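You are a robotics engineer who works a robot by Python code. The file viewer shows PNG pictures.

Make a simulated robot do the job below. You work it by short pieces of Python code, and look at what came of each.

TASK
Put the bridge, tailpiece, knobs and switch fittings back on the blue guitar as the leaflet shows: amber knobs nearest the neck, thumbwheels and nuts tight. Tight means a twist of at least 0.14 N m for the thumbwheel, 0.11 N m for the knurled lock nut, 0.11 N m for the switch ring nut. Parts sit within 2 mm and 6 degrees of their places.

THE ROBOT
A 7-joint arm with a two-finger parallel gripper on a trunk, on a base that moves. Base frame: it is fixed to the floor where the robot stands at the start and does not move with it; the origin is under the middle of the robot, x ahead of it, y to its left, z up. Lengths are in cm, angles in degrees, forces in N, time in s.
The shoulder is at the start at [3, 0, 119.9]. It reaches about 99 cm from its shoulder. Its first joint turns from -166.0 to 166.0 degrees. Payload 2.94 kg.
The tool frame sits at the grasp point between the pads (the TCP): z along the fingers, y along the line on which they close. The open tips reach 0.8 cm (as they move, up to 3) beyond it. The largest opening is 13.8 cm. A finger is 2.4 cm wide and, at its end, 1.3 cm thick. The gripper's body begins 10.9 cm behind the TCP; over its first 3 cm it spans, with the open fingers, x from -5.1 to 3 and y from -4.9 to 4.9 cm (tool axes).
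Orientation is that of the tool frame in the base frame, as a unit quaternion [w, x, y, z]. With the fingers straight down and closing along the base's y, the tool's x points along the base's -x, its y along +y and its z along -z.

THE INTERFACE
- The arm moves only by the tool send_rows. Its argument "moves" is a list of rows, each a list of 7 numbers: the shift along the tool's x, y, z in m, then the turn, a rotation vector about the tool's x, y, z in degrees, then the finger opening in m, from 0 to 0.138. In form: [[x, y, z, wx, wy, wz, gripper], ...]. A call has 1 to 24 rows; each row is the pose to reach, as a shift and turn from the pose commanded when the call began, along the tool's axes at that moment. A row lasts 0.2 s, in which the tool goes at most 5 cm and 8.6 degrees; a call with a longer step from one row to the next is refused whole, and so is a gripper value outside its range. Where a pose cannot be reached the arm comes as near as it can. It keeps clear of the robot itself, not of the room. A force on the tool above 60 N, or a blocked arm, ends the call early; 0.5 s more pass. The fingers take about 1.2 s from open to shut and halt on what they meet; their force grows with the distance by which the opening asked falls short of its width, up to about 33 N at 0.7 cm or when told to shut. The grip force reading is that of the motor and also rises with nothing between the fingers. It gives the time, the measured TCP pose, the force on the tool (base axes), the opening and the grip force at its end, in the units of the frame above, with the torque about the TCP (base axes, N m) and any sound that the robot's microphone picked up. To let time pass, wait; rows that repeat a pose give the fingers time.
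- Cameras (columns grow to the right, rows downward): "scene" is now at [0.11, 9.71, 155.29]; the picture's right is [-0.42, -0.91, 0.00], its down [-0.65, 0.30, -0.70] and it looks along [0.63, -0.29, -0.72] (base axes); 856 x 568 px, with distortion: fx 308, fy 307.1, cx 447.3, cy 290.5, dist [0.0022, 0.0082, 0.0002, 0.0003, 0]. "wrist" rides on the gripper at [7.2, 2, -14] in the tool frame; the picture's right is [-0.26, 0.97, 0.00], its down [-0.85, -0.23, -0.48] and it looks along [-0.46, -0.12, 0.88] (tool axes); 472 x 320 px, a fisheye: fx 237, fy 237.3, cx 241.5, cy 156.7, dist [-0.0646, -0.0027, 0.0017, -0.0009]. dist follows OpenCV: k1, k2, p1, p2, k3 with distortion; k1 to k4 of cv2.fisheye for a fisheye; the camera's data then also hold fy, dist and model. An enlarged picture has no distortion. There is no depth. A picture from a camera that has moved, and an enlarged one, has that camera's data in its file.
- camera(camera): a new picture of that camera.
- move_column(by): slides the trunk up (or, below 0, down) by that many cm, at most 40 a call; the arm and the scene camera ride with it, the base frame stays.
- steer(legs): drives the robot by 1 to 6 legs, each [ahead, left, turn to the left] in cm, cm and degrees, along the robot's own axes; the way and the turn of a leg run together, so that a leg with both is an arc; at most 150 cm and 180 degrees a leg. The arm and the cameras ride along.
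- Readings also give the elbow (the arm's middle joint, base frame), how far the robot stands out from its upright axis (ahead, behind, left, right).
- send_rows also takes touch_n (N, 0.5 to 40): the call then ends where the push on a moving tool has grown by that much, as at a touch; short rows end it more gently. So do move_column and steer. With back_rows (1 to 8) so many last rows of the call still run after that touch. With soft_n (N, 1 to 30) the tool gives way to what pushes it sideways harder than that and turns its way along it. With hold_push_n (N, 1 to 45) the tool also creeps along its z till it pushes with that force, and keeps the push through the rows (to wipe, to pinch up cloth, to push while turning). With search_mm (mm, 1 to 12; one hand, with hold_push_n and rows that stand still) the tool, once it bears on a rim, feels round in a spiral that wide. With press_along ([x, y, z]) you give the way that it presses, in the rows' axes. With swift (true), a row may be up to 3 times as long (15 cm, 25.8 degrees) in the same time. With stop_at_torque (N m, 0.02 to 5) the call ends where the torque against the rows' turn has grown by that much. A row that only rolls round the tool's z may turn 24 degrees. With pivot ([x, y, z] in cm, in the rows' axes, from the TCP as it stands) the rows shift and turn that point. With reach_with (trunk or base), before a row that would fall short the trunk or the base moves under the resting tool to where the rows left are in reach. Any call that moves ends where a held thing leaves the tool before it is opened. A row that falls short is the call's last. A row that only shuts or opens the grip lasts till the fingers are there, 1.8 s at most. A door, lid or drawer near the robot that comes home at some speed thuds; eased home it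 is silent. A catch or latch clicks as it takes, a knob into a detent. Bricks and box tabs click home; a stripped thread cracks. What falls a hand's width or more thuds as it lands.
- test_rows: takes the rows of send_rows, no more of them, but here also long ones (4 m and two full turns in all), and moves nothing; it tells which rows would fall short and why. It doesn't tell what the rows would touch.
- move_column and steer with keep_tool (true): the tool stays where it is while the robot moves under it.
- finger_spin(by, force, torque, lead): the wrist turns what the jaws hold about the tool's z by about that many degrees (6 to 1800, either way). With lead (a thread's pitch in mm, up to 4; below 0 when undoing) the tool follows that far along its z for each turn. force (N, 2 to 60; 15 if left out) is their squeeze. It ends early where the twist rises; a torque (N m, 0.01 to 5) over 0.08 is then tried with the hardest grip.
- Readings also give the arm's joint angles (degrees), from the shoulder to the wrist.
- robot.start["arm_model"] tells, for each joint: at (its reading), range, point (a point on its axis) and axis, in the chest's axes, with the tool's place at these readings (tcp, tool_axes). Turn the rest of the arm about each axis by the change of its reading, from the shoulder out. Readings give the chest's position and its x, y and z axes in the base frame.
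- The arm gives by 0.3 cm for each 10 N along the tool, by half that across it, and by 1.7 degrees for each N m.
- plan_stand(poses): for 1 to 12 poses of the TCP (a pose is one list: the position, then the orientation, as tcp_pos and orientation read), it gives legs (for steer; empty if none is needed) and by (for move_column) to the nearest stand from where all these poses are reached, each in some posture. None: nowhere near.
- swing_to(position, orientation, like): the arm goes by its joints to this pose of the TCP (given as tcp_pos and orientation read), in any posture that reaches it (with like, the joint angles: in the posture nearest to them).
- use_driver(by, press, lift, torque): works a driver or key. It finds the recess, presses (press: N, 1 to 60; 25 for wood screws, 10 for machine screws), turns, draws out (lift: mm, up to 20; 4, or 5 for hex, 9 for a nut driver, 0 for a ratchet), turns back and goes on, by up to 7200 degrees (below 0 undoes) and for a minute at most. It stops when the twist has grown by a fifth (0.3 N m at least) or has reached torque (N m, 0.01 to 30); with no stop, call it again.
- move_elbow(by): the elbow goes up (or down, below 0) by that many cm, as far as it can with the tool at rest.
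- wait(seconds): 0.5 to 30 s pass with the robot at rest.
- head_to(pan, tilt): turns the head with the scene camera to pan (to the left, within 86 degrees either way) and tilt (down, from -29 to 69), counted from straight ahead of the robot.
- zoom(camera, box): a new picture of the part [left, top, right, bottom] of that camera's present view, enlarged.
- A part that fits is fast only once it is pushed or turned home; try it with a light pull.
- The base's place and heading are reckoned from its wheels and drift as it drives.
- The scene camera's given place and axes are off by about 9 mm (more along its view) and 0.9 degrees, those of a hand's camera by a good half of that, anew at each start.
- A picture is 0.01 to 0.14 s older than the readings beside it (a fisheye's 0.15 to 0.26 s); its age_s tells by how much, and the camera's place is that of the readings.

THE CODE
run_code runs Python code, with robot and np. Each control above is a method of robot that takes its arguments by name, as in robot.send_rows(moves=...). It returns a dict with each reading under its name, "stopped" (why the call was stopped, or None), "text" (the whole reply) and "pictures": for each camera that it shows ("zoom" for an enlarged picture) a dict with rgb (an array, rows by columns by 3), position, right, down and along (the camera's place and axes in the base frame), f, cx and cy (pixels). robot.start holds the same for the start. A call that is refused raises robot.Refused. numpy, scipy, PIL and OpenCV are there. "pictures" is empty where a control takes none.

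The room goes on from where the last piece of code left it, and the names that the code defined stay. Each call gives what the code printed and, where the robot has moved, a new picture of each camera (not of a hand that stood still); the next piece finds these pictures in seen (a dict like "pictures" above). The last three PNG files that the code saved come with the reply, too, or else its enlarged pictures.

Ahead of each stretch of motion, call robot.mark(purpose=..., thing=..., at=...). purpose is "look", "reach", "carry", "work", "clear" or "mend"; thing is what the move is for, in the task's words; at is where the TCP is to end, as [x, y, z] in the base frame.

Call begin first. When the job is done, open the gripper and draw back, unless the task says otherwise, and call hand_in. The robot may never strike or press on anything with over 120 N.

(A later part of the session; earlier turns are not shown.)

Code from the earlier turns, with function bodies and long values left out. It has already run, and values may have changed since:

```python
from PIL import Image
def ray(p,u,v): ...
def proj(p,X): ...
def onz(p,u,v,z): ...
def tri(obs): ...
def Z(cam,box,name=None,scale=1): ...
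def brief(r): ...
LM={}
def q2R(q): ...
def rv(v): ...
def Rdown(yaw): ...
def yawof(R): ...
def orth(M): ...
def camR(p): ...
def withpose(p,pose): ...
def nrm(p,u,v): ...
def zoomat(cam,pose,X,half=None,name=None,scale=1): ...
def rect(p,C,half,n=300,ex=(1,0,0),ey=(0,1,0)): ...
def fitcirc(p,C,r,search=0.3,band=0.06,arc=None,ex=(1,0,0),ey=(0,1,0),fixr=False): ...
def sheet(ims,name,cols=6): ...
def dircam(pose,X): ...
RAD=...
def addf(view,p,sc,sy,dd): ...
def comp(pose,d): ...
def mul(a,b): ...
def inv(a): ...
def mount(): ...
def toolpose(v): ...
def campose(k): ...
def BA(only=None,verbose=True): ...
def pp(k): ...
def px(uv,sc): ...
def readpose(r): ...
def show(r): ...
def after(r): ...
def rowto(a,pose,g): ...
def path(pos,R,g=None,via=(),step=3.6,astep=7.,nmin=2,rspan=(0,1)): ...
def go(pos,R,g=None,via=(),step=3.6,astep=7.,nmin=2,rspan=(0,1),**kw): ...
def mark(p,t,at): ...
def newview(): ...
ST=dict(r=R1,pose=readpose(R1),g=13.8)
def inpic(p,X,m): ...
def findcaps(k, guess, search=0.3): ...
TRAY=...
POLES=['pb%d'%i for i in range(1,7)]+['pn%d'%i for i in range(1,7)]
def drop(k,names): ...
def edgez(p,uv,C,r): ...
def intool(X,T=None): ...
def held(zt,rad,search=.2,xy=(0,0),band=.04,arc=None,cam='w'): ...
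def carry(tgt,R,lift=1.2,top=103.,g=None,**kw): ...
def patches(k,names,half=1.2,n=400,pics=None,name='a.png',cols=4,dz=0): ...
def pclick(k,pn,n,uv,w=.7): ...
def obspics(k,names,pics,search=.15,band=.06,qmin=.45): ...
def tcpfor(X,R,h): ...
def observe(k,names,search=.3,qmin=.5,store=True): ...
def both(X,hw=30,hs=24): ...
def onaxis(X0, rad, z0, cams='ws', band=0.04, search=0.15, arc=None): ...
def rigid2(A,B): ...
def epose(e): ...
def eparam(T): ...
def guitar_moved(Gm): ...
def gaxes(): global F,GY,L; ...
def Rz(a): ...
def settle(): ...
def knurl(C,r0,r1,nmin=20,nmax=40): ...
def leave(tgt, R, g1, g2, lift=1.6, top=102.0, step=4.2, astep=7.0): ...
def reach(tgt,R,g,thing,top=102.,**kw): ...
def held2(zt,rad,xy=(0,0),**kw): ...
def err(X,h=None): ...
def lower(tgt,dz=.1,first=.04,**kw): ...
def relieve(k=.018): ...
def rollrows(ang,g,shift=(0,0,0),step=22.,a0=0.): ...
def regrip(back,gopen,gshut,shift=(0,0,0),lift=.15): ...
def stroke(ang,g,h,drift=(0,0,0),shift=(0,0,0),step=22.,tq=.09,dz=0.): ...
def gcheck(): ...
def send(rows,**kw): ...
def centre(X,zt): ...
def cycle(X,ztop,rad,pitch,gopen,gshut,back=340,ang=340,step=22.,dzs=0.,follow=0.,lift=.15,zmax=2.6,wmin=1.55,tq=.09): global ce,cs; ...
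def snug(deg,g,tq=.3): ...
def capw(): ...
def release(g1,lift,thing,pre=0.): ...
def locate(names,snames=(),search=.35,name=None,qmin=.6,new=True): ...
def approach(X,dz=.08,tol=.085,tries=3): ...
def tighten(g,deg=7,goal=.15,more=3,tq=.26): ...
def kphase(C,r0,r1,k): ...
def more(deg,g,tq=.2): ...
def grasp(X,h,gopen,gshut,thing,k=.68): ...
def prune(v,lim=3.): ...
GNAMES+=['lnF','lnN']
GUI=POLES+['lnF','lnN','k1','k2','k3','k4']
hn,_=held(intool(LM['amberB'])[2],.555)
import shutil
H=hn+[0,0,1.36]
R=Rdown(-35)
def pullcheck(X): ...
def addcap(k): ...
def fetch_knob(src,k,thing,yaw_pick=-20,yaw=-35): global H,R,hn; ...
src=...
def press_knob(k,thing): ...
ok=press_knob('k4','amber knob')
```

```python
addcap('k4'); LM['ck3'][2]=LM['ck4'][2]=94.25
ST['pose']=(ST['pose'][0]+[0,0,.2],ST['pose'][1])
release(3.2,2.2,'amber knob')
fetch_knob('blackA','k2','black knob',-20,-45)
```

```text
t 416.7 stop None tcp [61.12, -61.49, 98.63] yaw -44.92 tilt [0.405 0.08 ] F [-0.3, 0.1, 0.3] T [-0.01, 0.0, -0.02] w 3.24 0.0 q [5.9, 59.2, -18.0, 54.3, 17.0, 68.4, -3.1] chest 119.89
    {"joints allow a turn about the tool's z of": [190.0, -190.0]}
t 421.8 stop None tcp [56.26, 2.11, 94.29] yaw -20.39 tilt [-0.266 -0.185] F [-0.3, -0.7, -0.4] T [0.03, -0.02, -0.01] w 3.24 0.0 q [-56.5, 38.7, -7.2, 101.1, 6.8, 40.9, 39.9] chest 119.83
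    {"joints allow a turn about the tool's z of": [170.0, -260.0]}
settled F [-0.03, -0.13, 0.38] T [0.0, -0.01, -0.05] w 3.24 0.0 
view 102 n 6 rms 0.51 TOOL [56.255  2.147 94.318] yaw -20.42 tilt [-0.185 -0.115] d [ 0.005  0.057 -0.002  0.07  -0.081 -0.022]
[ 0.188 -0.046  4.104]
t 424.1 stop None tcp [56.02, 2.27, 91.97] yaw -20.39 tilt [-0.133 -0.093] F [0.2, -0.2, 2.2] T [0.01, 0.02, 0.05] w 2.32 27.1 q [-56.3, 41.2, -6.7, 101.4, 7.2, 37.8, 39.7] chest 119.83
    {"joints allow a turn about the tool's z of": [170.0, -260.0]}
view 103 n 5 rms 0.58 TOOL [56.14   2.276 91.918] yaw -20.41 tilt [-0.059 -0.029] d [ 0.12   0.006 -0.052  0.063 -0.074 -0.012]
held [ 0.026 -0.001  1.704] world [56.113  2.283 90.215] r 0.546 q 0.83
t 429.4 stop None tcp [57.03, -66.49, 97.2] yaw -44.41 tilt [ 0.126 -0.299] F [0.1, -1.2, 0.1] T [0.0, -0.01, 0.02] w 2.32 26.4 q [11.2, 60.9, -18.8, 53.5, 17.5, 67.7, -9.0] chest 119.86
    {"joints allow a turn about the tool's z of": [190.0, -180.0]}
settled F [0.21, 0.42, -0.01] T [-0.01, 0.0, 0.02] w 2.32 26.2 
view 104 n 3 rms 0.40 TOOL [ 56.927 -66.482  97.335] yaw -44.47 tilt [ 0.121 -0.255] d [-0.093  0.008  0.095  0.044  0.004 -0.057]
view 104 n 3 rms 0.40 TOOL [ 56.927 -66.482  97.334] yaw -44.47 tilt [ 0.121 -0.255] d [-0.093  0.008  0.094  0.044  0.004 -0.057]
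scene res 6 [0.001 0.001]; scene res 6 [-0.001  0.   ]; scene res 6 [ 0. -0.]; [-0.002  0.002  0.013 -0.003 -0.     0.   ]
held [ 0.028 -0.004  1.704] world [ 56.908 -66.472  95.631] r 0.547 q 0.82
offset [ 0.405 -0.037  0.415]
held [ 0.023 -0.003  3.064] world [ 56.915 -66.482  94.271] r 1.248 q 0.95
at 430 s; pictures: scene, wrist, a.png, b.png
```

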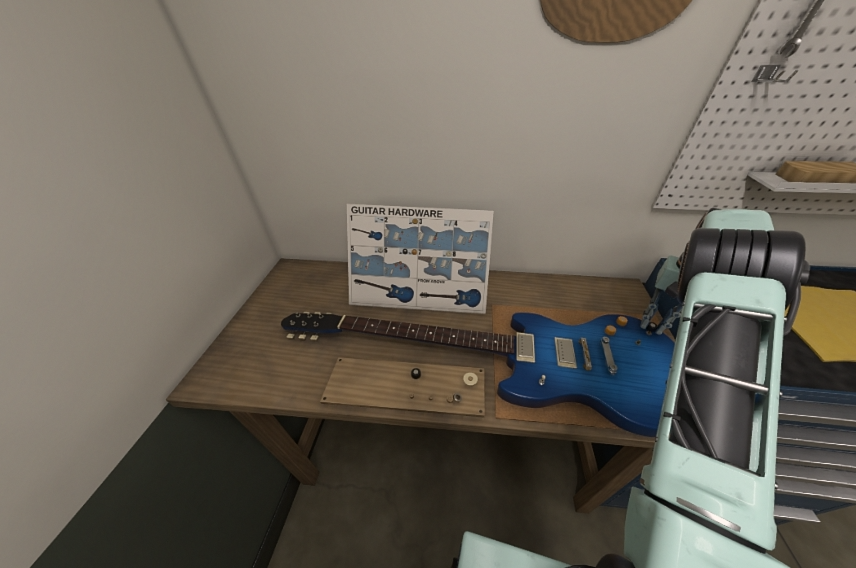

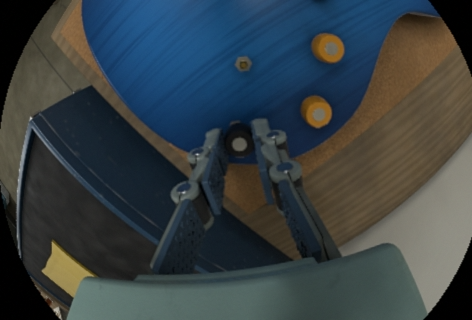

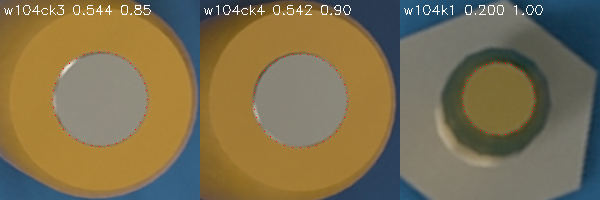

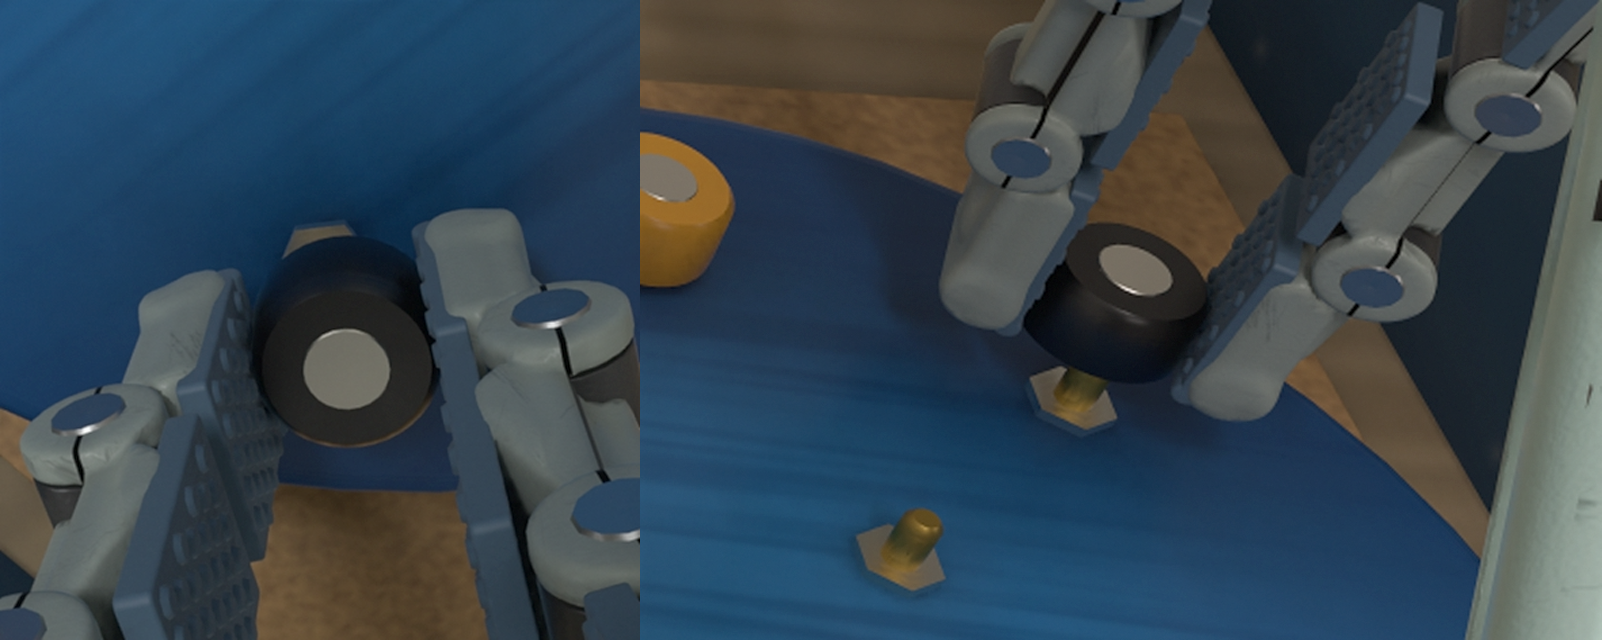

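```python
ok=press_knob('k2','black knob'); print(ok)
both(LM['k2'],50,30); shutil.copy('b.png','c.png')
if ok:
    addcap('k2'); LM['ck2'][2]=94.25
    ST['pose']=(ST['pose'][0]+[0,0,.15],ST['pose'][1])
    release(3.2,2.2,'black knob')
    fetch_knob('blackB','k1','black knob',-20,-40)
```

```text
t 430.7 stop None tcp [56.68, -66.44, 96.99] yaw -44.41 tilt [ 0.126 -0.299] F [-0.1, -0.3, 0.7] T [0.0, 0.01, -0.03] w 2.32 27.0 q [11.2, 60.5, -18.7, 54.6, 17.5, 67.0, -9.4] chest 119.86
    {"joints allow a turn about the tool's z of": [190.0, -180.0]}
settled F [-0.29, 0.52, 0.06] T [0.0, 0.02, -0.01] w 2.32 26.7 
view 105 n 3 rms 0.95 TOOL [ 56.63 -66.43  97.05] yaw -44.47 tilt [ 0.126 -0.262] d [-0.05   0.01   0.08   0.037 -0.001 -0.054]
view 105 n 3 rms 0.96 TOOL [ 56.63 -66.43  97.05] yaw -44.47 tilt [ 0.126 -0.262] d [-0.05   0.01   0.08   0.037 -0.001 -0.055]
offset [0.109 0.015 0.131]
t 434.3 stop None tcp [56.56, -66.52, 95.95] yaw -44.77 tilt [-0.193 -0.168] F [-4.3, 2.2, 11.4] T [0.09, -0.07, 0.03] w 2.32 26.2 q [11.3, 61.7, -18.5, 54.3, 17.5, 66.3, -9.1] chest 119.96
    {"joints allow a turn about the tool's z of": [190.0, -180.0], 'heard': 'snap'}
settled F [-3.93, 2.13, 10.34] T [0.12, -0.07, 0.01] w 2.32 26.0 
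view 106 n 3 rms 0.88 TOOL [ 56.516 -66.425  96.009] yaw -44.88 tilt [-0.075 -0.203] d [-0.044  0.095  0.059  0.009 -0.012  0.038]
view 106 n 3 rms 0.87 TOOL [ 56.516 -66.425  96.009] yaw -44.88 tilt [-0.076 -0.202] d [-0.044  0.095  0.059  0.009 -0.012  0.038]
offset [-0.016  0.024 -0.91 ]
held [ 0.022 -0.005  1.704] world [ 56.494 -66.418  94.305] r 0.546 q 0.82
w z 94.255 side [0.003 0.002] r 0.548 q 0.83
t 435.8 stop None tcp [56.56, -66.52, 95.95] yaw -45.03 tilt [0. 0.] F [-0.8, 0.1, 2.0] T [0.03, -0.11, 0.0] w 2.32 26.8 q [11.4, 61.3, -18.4, 54.9, 17.6, 66.1, -9.2] chest 119.92
    {'mean force': [-0.69, -0.27, 2.02], "joints allow a turn about the tool's z of": [190.0, -180.0]}
t 436.5 stop None tcp [56.55, -66.53, 95.95] yaw -44.77 tilt [0. 0.] F [-0.7, -0.6, -4.0] T [0.03, -0.09, 0.04] w 2.32 32.4 q [11.4, 61.2, -18.4, 55.1, 17.6, 66.0, -9.3] chest 119.91
    {'mean force': [-0.17, -0.28, -3.35], "joints allow a turn about the tool's z of": [190.0, -180.0]}
view 107 n 3 rms 0.85 TOOL [ 56.514 -66.435  95.996] yaw -44.78 tilt [0.01  0.014] d [-0.036  0.095  0.046  0.014 -0.01  -0.004]
view 107 n 3 rms 0.87 TOOL [ 56.513 -66.435  95.997] yaw -44.78 tilt [0.01  0.015] d [-0.037  0.095  0.047  0.015 -0.01  -0.006]
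w z 94.254 side [0.002 0.001] r 0.549 q 0.82
pull -3.35 top [np.float64(94.25366489629138)]
True
t 438.1 stop None tcp [56.39, -66.35, 98.51] yaw -44.77 tilt [0. 0.] F [0.0, -0.1, -1.0] T [0.01, -0.01, 0.02] w 3.26 0.0 q [11.4, 59.3, -18.6, 54.7, 17.2, 68.2, -9.1] chest 119.92
    {"joints allow a turn about the tool's z of": [190.0, -180.0]}
t 443.0 stop None tcp [58.97, -4.38, 93.69] yaw -20.28 tilt [-0.113  0.02 ] F [0.4, 1.2, 0.3] T [-0.01, 0.01, 0.0] w 3.26 0.1 q [-48.6, 39.5, -7.6, 100.8, 7.7, 40.4, 30.8] chest 119.89
    {"joints allow a turn about the tool's z of": [180.0, -250.0]}
settled F [-0.18, -0.11, -0.01] T [0.0, 0.0, -0.02] w 3.26 0.1 
view 108 n 6 rms 0.35 TOOL [58.949 -4.375 93.831] yaw -20.23 tilt [-0.099  0.162] d [-0.031  0.025  0.091  0.142 -0.014  0.05 ]
[-0.017 -0.047  3.615]
t 445.2 stop None tcp [59.01, -4.56, 92.1] yaw -20.28 tilt [-0.113  0.02 ] F [-0.5, -0.1, 0.0] T [0.0, -0.02, -0.01] w 2.34 27.5 q [-48.2, 41.5, -7.2, 100.7, 8.0, 38.5, 30.4] chest 119.89
    {"joints allow a turn about the tool's z of": [180.0, -250.0]}
view 109 n 5 rms 0.56 TOOL [59.056 -4.511 92.086] yaw -20.23 tilt [-0.109  0.16 ] d [ 0.046  0.049 -0.014  0.14  -0.004  0.052]
held [ 0.113 -0.007  1.871] world [58.944 -4.473 90.216] r 0.534 q 0.82
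t 450.1 stop None tcp [54.45, -61.26, 98.06] yaw -39.99 tilt [-0.157 -0.431] F [-0.7, -1.5, -0.3] T [0.03, -0.02, -0.01] w 2.34 27.7 q [6.7, 50.4, -18.5, 73.2, 16.1, 58.7, -13.6] chest 119.91
    {"joints allow a turn about the tool's z of": [210.0, -190.0]}
settled F [-0.08, -0.05, 0.19] T [0.02, -0.01, 0.03] w 2.34 27.7 
view 110 n 3 rms 0.33 TOOL [ 54.434 -61.271  98.081] yaw -39.97 tilt [-0.152 -0.418] d [-0.026  0.009 -0.009  0.013 -0.005  0.015]
view 110 n 3 rms 0.33 TOOL [ 54.434 -61.271  98.081] yaw -39.97 tilt [-0.151 -0.417] d [-0.026  0.009 -0.009  0.013 -0.005  0.015]
scene res 6 [ 0. -0.]; scene res 6 [-0.001  0.001]; scene res 5 [0.002 0.   ]; [-0.001  0.001  0.    -0.003  0.001  0.001]
held [ 0.13  -0.002  1.871] world [ 54.328 -61.202  96.21 ] r 0.548 q 0.82
offset [0.168 0.202 0.989]
held [ 0.119 -0.007  3.231] world [ 54.33  -61.223  94.85 ] r 1.251 q 1.00
at 451 s; pictures: scene, wrist, c.png, a.png, b.png
```

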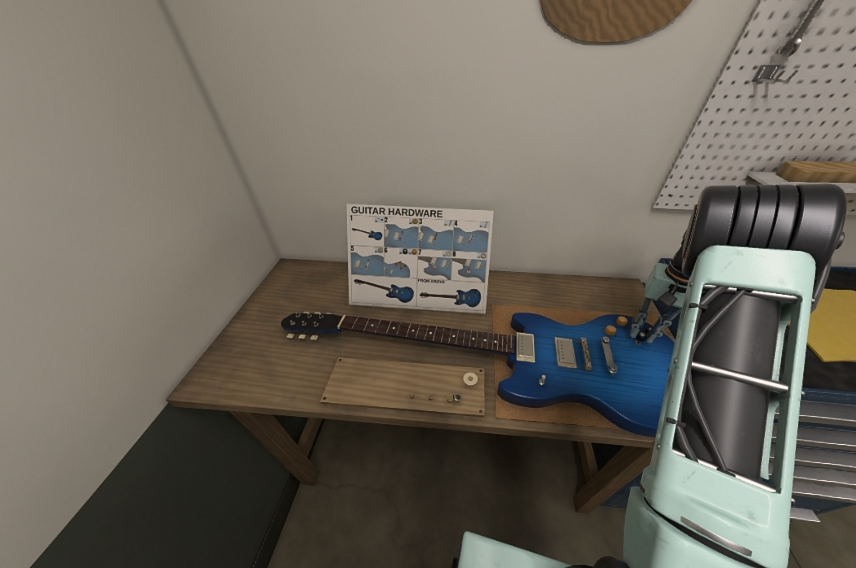

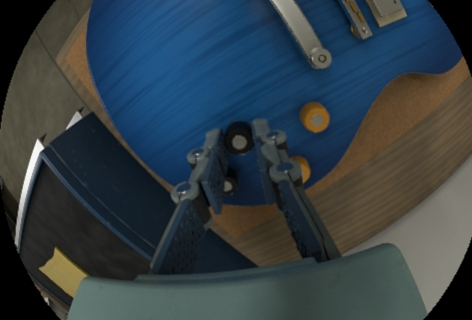

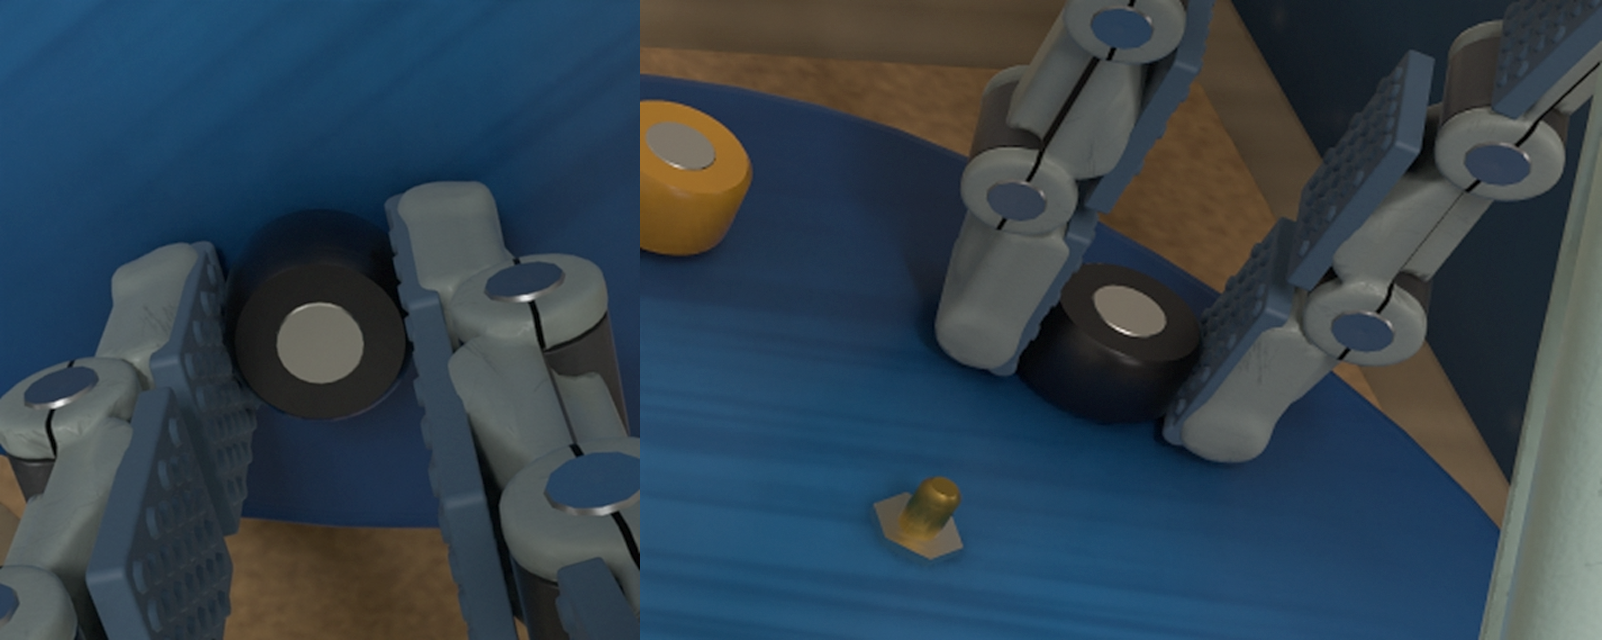

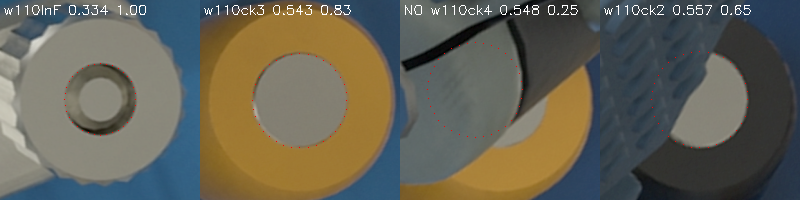

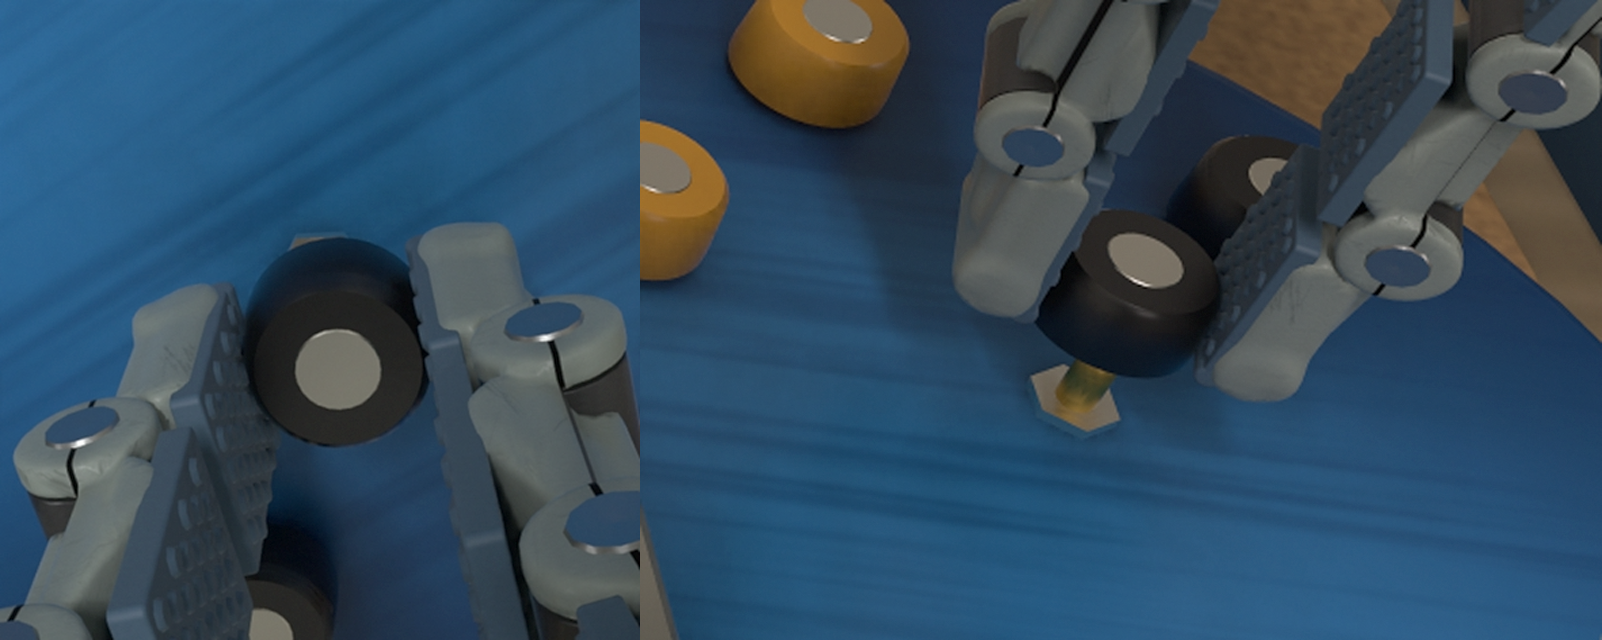

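```python
import inspect
ok=press_knob('k1','black knob')
print(ok)
```

```text
t 451.6 stop None tcp [54.27, -61.58, 97.1] yaw -39.99 tilt [-0.157 -0.431] F [-0.2, -0.4, -0.3] T [-0.01, 0.0, -0.07] w 2.34 26.9 q [7.2, 51.2, -18.2, 73.1, 16.3, 57.9, -13.9] chest 119.91
    {"joints allow a turn about the tool's z of": [210.0, -190.0]}
settled F [0.12, 0.13, 0.08] T [-0.01, 0.02, -0.01] w 2.34 26.8 
view 111 n 3 rms 0.95 TOOL [ 54.331 -61.503  97.136] yaw -39.97 tilt [-0.179 -0.442] d [ 0.061  0.067  0.036 -0.011  0.023  0.019]
view 111 n 3 rms 0.95 TOOL [ 54.331 -61.503  97.136] yaw -39.97 tilt [-0.179 -0.441] d [ 0.061  0.067  0.036 -0.011  0.023  0.019]
offset [ 0.063 -0.031  0.044]
t 455.5 stop stopped in row 13: the force on the tool changed by as much as was asked; the commanded pose now lies on the row's line, as far along as the tool got tcp [54.27, -61.44, 96.11] yaw -39.99 tilt [0. 0.] F [-2.8, 3.8, 1.5] T [0.18, -0.09, 0.08] w 2.34 26.8 q [7.7, 52.2, -17.7, 73.0, 16.6, 57.4, -14.3] chest 119.9
    {"joints allow a turn about the tool's z of": [210.0, -190.0], 'heard': 'snap', 'stopped in row 13': "the force on the tool changed by as much as was asked; the commanded pose now lies on the row's line, as far along as the tool got"}
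settled F [-2.48, 3.46, 2.34] T [0.15, -0.1, 0.04] w 2.34 26.5 
view 112 n 4 rms 0.85 TOOL [ 54.246 -61.48   96.163] yaw -39.90 tilt [-0.016 -0.053] d [-0.024 -0.04   0.053 -0.053  0.016  0.082]
view 112 n 4 rms 0.86 TOOL [ 54.246 -61.48   96.163] yaw -39.90 tilt [-0.015 -0.053] d [-0.024 -0.04   0.053 -0.053  0.015  0.082]
offset [-0.012  0.014 -0.929]
held [ 0.122 -0.002  1.871] world [ 54.151 -61.405  94.293] r 0.546 q 0.85
w z 94.275 side [0.004 0.003] r 0.535 q 0.74
t 457.0 stop None tcp [54.27, -61.43, 96.11] yaw -39.99 tilt [-0.039 -0.108] F [-1.3, 1.0, -2.1] T [0.09, -0.08, 0.03] w 2.34 26.4 q [7.6, 51.9, -17.8, 73.4, 16.5, 57.0, -14.3] chest 119.9
    {'mean force': [0.61, 0.88, -2.3], "joints allow a turn about the tool's z of": [210.0, -190.0]}
view 113 n 3 rms 0.95 TOOL [ 54.242 -61.475  96.164] yaw -39.91 tilt [-0.063 -0.163] d [-0.028 -0.045  0.054 -0.055  0.024  0.071]
view 113 n 4 rms 0.85 TOOL [ 54.243 -61.475  96.164] yaw -39.90 tilt [-0.058 -0.163] d [-0.027 -0.045  0.054 -0.055  0.019  0.082]
w z 94.235 side [-0. -0.] r 0.549 q 0.86
pull -2.3 top [np.float64(94.2348344233917)]
True
at 457 s; pictures: scene, wrist, a.png
```

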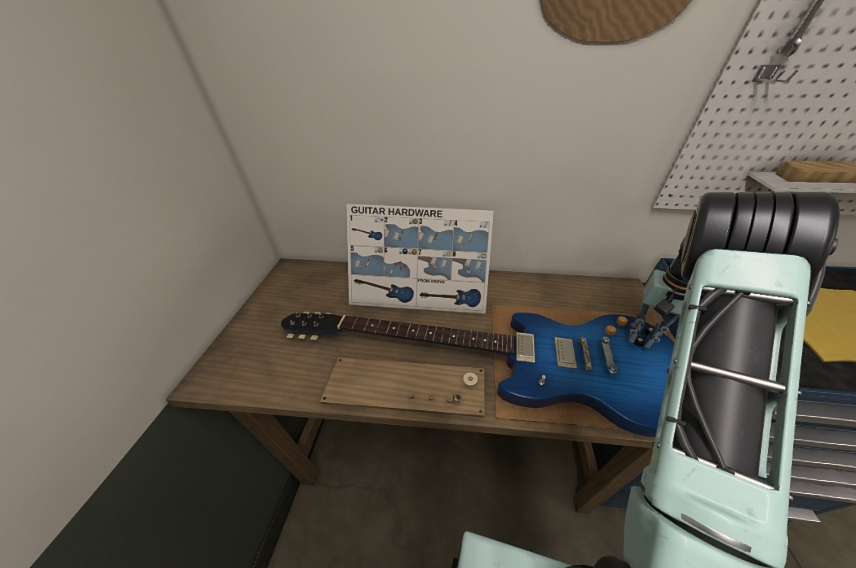

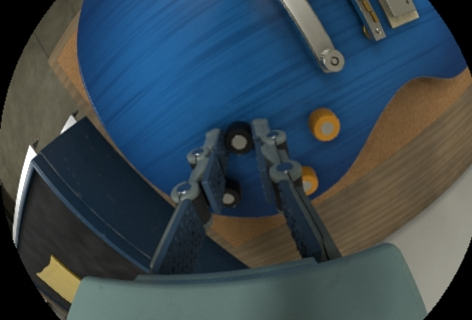

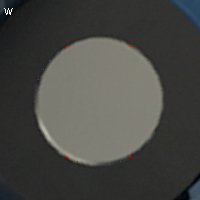

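```python
addcap('k1')
r=release(3.2,2.2,'black knob')
settle(); locate(GUI,POLES+TRAY)
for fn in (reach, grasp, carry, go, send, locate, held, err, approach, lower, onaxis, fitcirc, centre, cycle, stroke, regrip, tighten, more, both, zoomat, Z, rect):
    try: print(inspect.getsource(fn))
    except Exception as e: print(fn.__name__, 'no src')
```

```text
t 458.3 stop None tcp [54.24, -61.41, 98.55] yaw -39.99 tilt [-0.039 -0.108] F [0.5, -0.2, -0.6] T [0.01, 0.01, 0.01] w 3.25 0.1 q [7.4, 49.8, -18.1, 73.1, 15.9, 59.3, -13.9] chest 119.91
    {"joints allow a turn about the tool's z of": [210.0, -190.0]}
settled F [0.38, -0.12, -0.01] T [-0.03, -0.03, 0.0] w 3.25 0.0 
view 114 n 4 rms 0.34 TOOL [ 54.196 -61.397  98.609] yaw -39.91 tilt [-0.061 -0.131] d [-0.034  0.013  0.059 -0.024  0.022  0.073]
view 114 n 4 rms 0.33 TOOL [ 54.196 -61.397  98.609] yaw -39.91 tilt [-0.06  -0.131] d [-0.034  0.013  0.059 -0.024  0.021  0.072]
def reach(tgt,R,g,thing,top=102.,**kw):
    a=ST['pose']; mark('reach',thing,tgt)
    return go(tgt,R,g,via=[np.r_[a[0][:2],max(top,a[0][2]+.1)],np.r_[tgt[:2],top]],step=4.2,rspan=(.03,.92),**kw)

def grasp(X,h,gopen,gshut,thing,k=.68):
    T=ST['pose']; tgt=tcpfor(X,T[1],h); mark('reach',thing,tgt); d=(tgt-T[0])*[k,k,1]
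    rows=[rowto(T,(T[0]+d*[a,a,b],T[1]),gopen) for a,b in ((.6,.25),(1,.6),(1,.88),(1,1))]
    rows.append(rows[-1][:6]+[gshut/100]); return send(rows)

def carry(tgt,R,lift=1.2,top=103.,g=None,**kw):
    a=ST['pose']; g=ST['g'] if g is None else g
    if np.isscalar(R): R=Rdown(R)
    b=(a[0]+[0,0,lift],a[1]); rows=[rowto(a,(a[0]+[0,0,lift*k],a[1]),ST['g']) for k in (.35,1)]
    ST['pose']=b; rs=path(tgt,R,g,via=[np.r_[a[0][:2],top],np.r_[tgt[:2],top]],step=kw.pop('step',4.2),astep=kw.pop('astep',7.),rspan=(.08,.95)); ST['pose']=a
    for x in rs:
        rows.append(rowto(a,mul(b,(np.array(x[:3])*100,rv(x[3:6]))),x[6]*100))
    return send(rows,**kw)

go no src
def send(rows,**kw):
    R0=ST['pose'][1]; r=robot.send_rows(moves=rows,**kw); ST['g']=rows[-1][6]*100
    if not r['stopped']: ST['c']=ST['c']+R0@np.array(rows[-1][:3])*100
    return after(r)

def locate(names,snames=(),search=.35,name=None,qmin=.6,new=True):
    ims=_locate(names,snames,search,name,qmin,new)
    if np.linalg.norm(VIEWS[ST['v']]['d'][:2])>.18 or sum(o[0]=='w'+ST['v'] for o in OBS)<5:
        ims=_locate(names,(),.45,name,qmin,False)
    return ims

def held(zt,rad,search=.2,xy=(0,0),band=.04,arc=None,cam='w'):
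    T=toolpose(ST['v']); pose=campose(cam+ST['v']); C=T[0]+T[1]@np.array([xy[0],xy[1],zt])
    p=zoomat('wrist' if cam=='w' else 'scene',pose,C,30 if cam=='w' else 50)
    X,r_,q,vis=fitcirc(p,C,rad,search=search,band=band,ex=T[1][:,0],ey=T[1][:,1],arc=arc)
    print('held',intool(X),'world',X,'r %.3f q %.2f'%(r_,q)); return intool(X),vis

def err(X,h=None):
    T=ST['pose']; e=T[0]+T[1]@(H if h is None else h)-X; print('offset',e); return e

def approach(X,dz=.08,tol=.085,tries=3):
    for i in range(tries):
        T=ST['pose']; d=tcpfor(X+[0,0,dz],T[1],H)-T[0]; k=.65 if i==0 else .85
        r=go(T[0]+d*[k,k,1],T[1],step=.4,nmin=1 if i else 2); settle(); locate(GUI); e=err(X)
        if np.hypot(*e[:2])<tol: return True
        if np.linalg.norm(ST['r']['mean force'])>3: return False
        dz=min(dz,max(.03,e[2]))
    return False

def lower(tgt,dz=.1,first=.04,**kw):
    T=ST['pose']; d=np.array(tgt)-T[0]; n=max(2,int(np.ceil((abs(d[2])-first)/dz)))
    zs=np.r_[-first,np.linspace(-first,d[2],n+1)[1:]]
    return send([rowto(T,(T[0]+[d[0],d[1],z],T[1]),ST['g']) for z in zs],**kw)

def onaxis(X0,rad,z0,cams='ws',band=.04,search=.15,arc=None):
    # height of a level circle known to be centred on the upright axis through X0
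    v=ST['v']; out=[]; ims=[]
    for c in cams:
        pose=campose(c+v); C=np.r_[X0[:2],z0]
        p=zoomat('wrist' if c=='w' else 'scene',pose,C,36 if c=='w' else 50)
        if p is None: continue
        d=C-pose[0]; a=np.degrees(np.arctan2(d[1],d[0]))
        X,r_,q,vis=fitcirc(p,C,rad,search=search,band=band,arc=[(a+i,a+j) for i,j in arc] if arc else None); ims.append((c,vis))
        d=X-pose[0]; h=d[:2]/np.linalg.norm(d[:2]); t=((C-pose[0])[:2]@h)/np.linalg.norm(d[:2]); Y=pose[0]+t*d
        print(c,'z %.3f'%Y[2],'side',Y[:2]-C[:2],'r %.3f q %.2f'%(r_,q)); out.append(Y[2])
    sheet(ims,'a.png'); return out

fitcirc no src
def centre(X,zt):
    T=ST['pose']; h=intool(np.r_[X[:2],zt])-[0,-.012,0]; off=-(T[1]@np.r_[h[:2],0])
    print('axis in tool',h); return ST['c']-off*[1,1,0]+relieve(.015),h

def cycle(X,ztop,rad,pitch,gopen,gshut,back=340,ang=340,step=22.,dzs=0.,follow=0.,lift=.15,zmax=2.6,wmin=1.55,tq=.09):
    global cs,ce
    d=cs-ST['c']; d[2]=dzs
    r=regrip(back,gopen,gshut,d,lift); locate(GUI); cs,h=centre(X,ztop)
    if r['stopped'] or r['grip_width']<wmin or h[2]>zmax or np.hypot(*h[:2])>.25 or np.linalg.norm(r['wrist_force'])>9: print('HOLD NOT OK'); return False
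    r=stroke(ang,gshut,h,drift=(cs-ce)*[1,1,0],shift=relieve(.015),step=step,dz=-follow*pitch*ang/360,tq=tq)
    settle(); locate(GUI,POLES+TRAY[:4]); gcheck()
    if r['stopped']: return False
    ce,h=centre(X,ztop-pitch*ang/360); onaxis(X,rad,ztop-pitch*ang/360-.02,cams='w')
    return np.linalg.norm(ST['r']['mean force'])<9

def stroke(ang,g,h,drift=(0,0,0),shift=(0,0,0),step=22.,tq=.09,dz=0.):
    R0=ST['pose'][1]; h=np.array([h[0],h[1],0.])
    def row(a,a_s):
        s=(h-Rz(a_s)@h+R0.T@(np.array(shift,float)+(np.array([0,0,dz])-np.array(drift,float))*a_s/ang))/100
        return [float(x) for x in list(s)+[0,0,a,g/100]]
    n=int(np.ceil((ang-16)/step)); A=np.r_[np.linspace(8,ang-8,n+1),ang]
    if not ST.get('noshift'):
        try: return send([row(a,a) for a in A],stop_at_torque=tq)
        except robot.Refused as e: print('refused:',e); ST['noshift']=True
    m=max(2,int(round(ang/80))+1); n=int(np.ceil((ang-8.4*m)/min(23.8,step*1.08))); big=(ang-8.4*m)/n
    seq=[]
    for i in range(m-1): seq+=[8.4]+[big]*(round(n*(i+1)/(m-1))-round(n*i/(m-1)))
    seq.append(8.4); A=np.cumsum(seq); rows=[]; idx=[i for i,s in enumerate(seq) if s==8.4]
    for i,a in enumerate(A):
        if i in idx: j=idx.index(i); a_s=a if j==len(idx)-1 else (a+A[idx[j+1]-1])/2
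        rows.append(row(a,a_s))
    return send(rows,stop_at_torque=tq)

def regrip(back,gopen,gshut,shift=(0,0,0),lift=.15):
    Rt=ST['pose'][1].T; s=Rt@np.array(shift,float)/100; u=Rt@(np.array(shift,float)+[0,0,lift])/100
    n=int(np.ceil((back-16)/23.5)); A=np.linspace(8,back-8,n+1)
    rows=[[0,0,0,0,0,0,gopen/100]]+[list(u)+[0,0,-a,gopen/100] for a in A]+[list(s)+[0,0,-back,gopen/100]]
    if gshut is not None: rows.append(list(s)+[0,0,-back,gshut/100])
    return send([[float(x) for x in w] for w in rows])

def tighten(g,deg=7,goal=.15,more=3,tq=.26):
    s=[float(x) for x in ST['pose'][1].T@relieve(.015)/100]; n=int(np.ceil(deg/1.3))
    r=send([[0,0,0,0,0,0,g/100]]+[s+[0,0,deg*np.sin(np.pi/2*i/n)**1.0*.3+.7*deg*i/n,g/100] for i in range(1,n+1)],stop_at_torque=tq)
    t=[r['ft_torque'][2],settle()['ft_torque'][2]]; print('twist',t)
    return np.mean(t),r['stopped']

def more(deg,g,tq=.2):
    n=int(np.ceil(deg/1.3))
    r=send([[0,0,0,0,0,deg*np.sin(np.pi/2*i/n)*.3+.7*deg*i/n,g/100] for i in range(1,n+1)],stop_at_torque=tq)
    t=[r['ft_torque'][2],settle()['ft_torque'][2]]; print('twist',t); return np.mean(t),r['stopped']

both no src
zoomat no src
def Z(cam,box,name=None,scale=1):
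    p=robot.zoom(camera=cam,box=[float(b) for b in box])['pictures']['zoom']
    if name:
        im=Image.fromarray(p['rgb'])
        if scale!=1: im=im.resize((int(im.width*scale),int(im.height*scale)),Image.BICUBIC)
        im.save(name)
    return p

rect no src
at 459 s; pictures: scene, wrist, 1646_zoom.png, 1647_zoom.png, 1648_zoom.png
```

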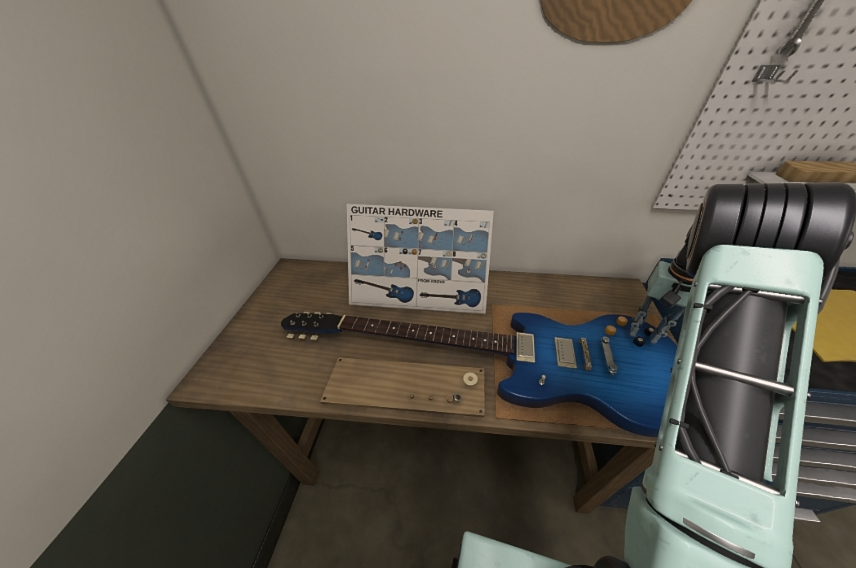

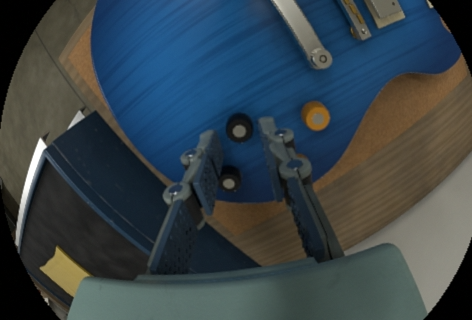

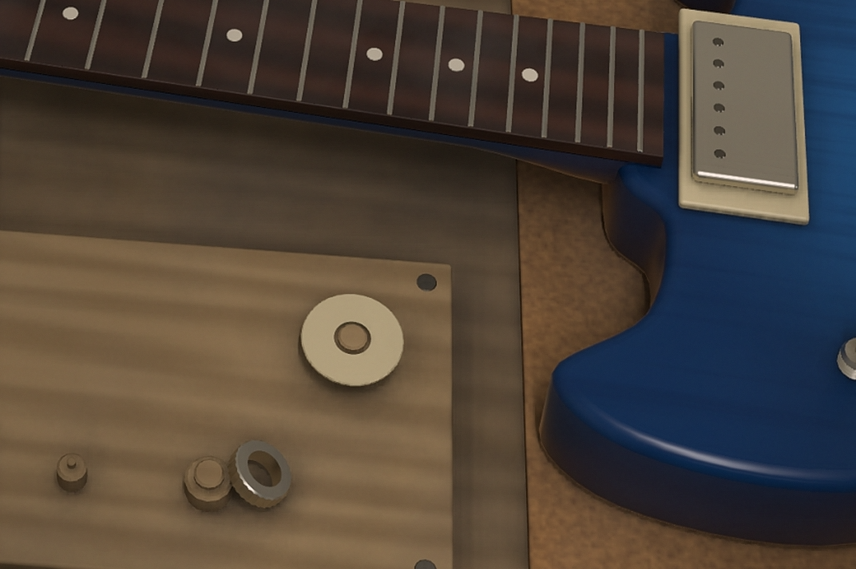

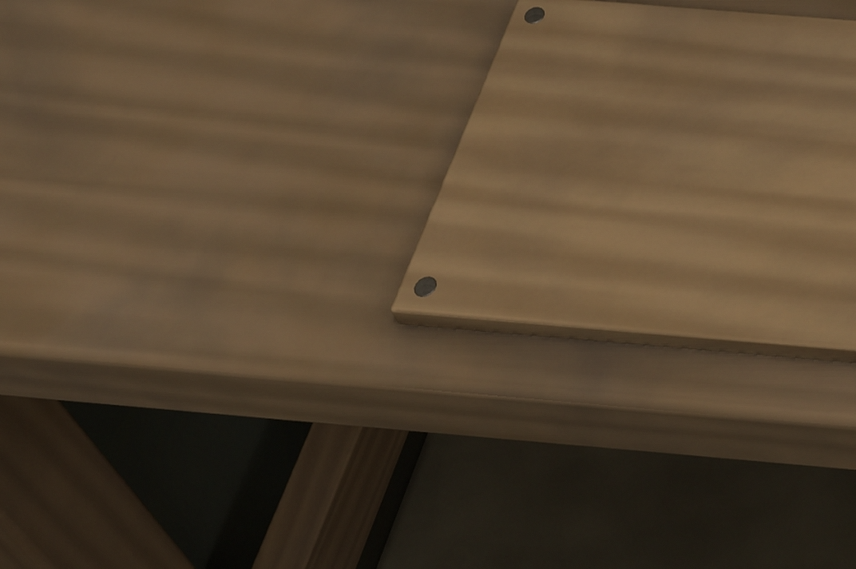

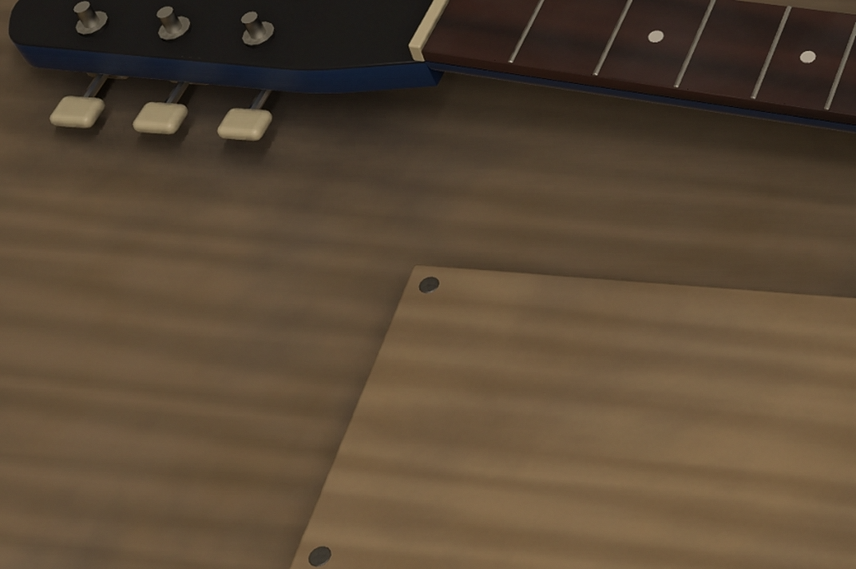

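```python
Z('scene',[412,245,492,298],'z1.png',1.5)
Z('scene',[520,365,565,395],'z2.png',1.2)
p=Z('scene',[435,368,495,408])
a=Image.fromarray(robot.start['pictures']['scene']['rgb'])
print(robot.start['pictures']['scene'].keys())
im=Image.new('RGB',(856*2,568)); im.paste(Image.fromarray(p['rgb']).resize((856,568)),(0,0))
s=robot.start['pictures']['scene']
X=np.array([50.6,-12,89.5]); d=X-np.array(s['position']); u=s['cx']+s['f']*(d@np.array(s['right']))/(d@np.array(s['along'])); v=s['cy']+s['f']*(d@np.array(s['down']))/(d@np.array(s['along']))
im.paste(a.crop((int(u-36),int(v-24),int(u+36),int(v+24))).resize((856,568),Image.BICUBIC),(856,0)); im.save('z3.png')
print({k:np.round(v,2) for k,v in LM.items()}); print(RAD); print(GUI, TRAY)
```

```text
dict_keys(['position', 'right', 'down', 'along', 'f', 'cx', 'cy', 'fy', 'dist', 'model', 'age_s', 'rgb'])
locate (names, snames=(), search=0.3, name=None, qmin=0.6, new=True)
{'amberB': array([60.45,  0.42, 90.22]), 'blackB': array([58.94, -4.42, 90.22]), 'blackA': array([56.05,  2.16, 90.21]), 'nutA': array([56.39, -8.89, 89.75]), 'nutB': array([ 56.64, -13.22,  89.75]), 'plate': array([ 54.53, -17.13,  89.88]), 'whA': array([53.27, -2.64, 90.15]), 'whB': array([51.97, -6.95, 90.15]), 'scrNR': array([ 46.61, -17.47,  88.85]), 'scrFR': array([ 56.76, -20.52,  88.85]), 'peg': array([ 50.66, -11.28,  90.16]), 'amberA': array([60.67, 13.86, 90.22]), 'scrNL': array([57.05, 17.21, 88.85]), 'scrFL': array([67.2 , 14.15, 88.85]), 'brN': array([56.66, 10.42, 89.64]), 'brF': array([63.74,  8.28, 89.64]), 'tpN': array([55.13,  6.71, 90.03]), 'tpF': array([62.98,  4.34, 90.04]), 'pb1': array([ 53.22, -39.88,  93.57]), 'pb2': array([ 54.15, -40.24,  93.57]), 'pb3': array([ 55.08, -40.61,  93.57]), 'pb4': array([ 56.02, -40.97,  93.57]),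 'pb5': array([ 56.95, -41.33,  93.57]), 'pb6': array([ 57.88, -41.7 ,  93.57]), 'postF': array([ 57.  , -47.27,  94.28]), 'studF': array([ 55.48, -52.25,  95.17]), 'sw': array([ 48.67, -32.26,  95.38]), 'k3': array([ 58.91, -56.4 ,  93.86]), 'k4': array([ 61.27, -61.41,  93.86]), 'pn1': array([ 56.79, -30.74,  93.57]), 'pn6': array([ 61.45, -32.56,  93.57]), 'postN': array([ 50.1 , -44.57,  94.29]), 'studN': array([ 47.83, -49.28,  95.17]), 'k1': array([ 54.17, -61.43,  93.86]), 'k2': array([ 56.51, -66.44,  93.86]), 'pn2': array([ 57.72, -31.11,  93.57]), 'pn3': array([ 58.65, -31.47,  93.57]), 'pn4': array([ 59.59, -31.83,  93.57]), 'pn5': array([ 60.52, -32.2 ,  93.57]), 'flF': array([ 57.  , -47.27,  92.86]), 'flN': array([ 50.11, -44.57,  92.86]), 'sfF': array([ 55.48, -52.25,  92.9 ]), 'sfN': array([ 47.83, -49.28,  92.9 ]), 'lnF': array([ 55.48, -52.25,  95.17]), 'lnN': array([ 47.83, -49.28,  95.17]), 'ck3': array([ 58.91, -56.4 ,  94.25]), 'ck4': array([ 61.27, -61.41,  94.25]), 'ck2': array([ 56.51, -66.44,  94.25]), 'ck1': array([ 54.17, -61.43,  94.26])}
{'scrNR': 0.345, 'scrFR': 0.345, 'scrNL': 0.345, 'scrFL': 0.345, 'amberA': 0.555, 'amberB': 0.555, 'blackA': 0.555, 'blackB': 0.555, 'nutA': 0.32, 'nutB': 0.32, 'plate': 1.745, 'whA': 0.215, 'whB': 0.215, 'brN': 0.245, 'brF': 0.245, 'tpN': 0.338, 'tpF': 0.338, 'pb1': 0.19, 'pn1': 0.19, 'pb2': 0.19, 'pn2': 0.19, 'pb3': 0.19, 'pn3': 0.19, 'pb4': 0.19, 'pn4': 0.19, 'pb5': 0.19, 'pn5': 0.19, 'pb6': 0.19, 'pn6': 0.19, 'flF': 0.495, 'flN': 0.495, 'sfF': 0.745, 'sfN': 0.745, 'studN': 0.2, 'studF': 0.2, 'k1': 0.2, 'k2': 0.2, 'k3': 0.2, 'k4': 0.2, 'sw': 0.19, 'lnF': 0.333, 'lnN': 0.333, 'ck3': 0.552, 'ck4': 0.552, 'ck2': 0.552, 'ck1': 0.552}
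['pb1', 'pb2', 'pb3', 'pb4', 'pb5', 'pb6', 'pn1', 'pn2', 'pn3', 'pn4', 'pn5', 'pn6', 'lnF', 'lnN', 'ck3', 'ck4', 'ck2', 'ck1'] ['scrNR', 'scrFR', 'scrNL', 'scrFL', 'plate']
at 459 s; pictures: z1.png, z2.png, z3.png
```

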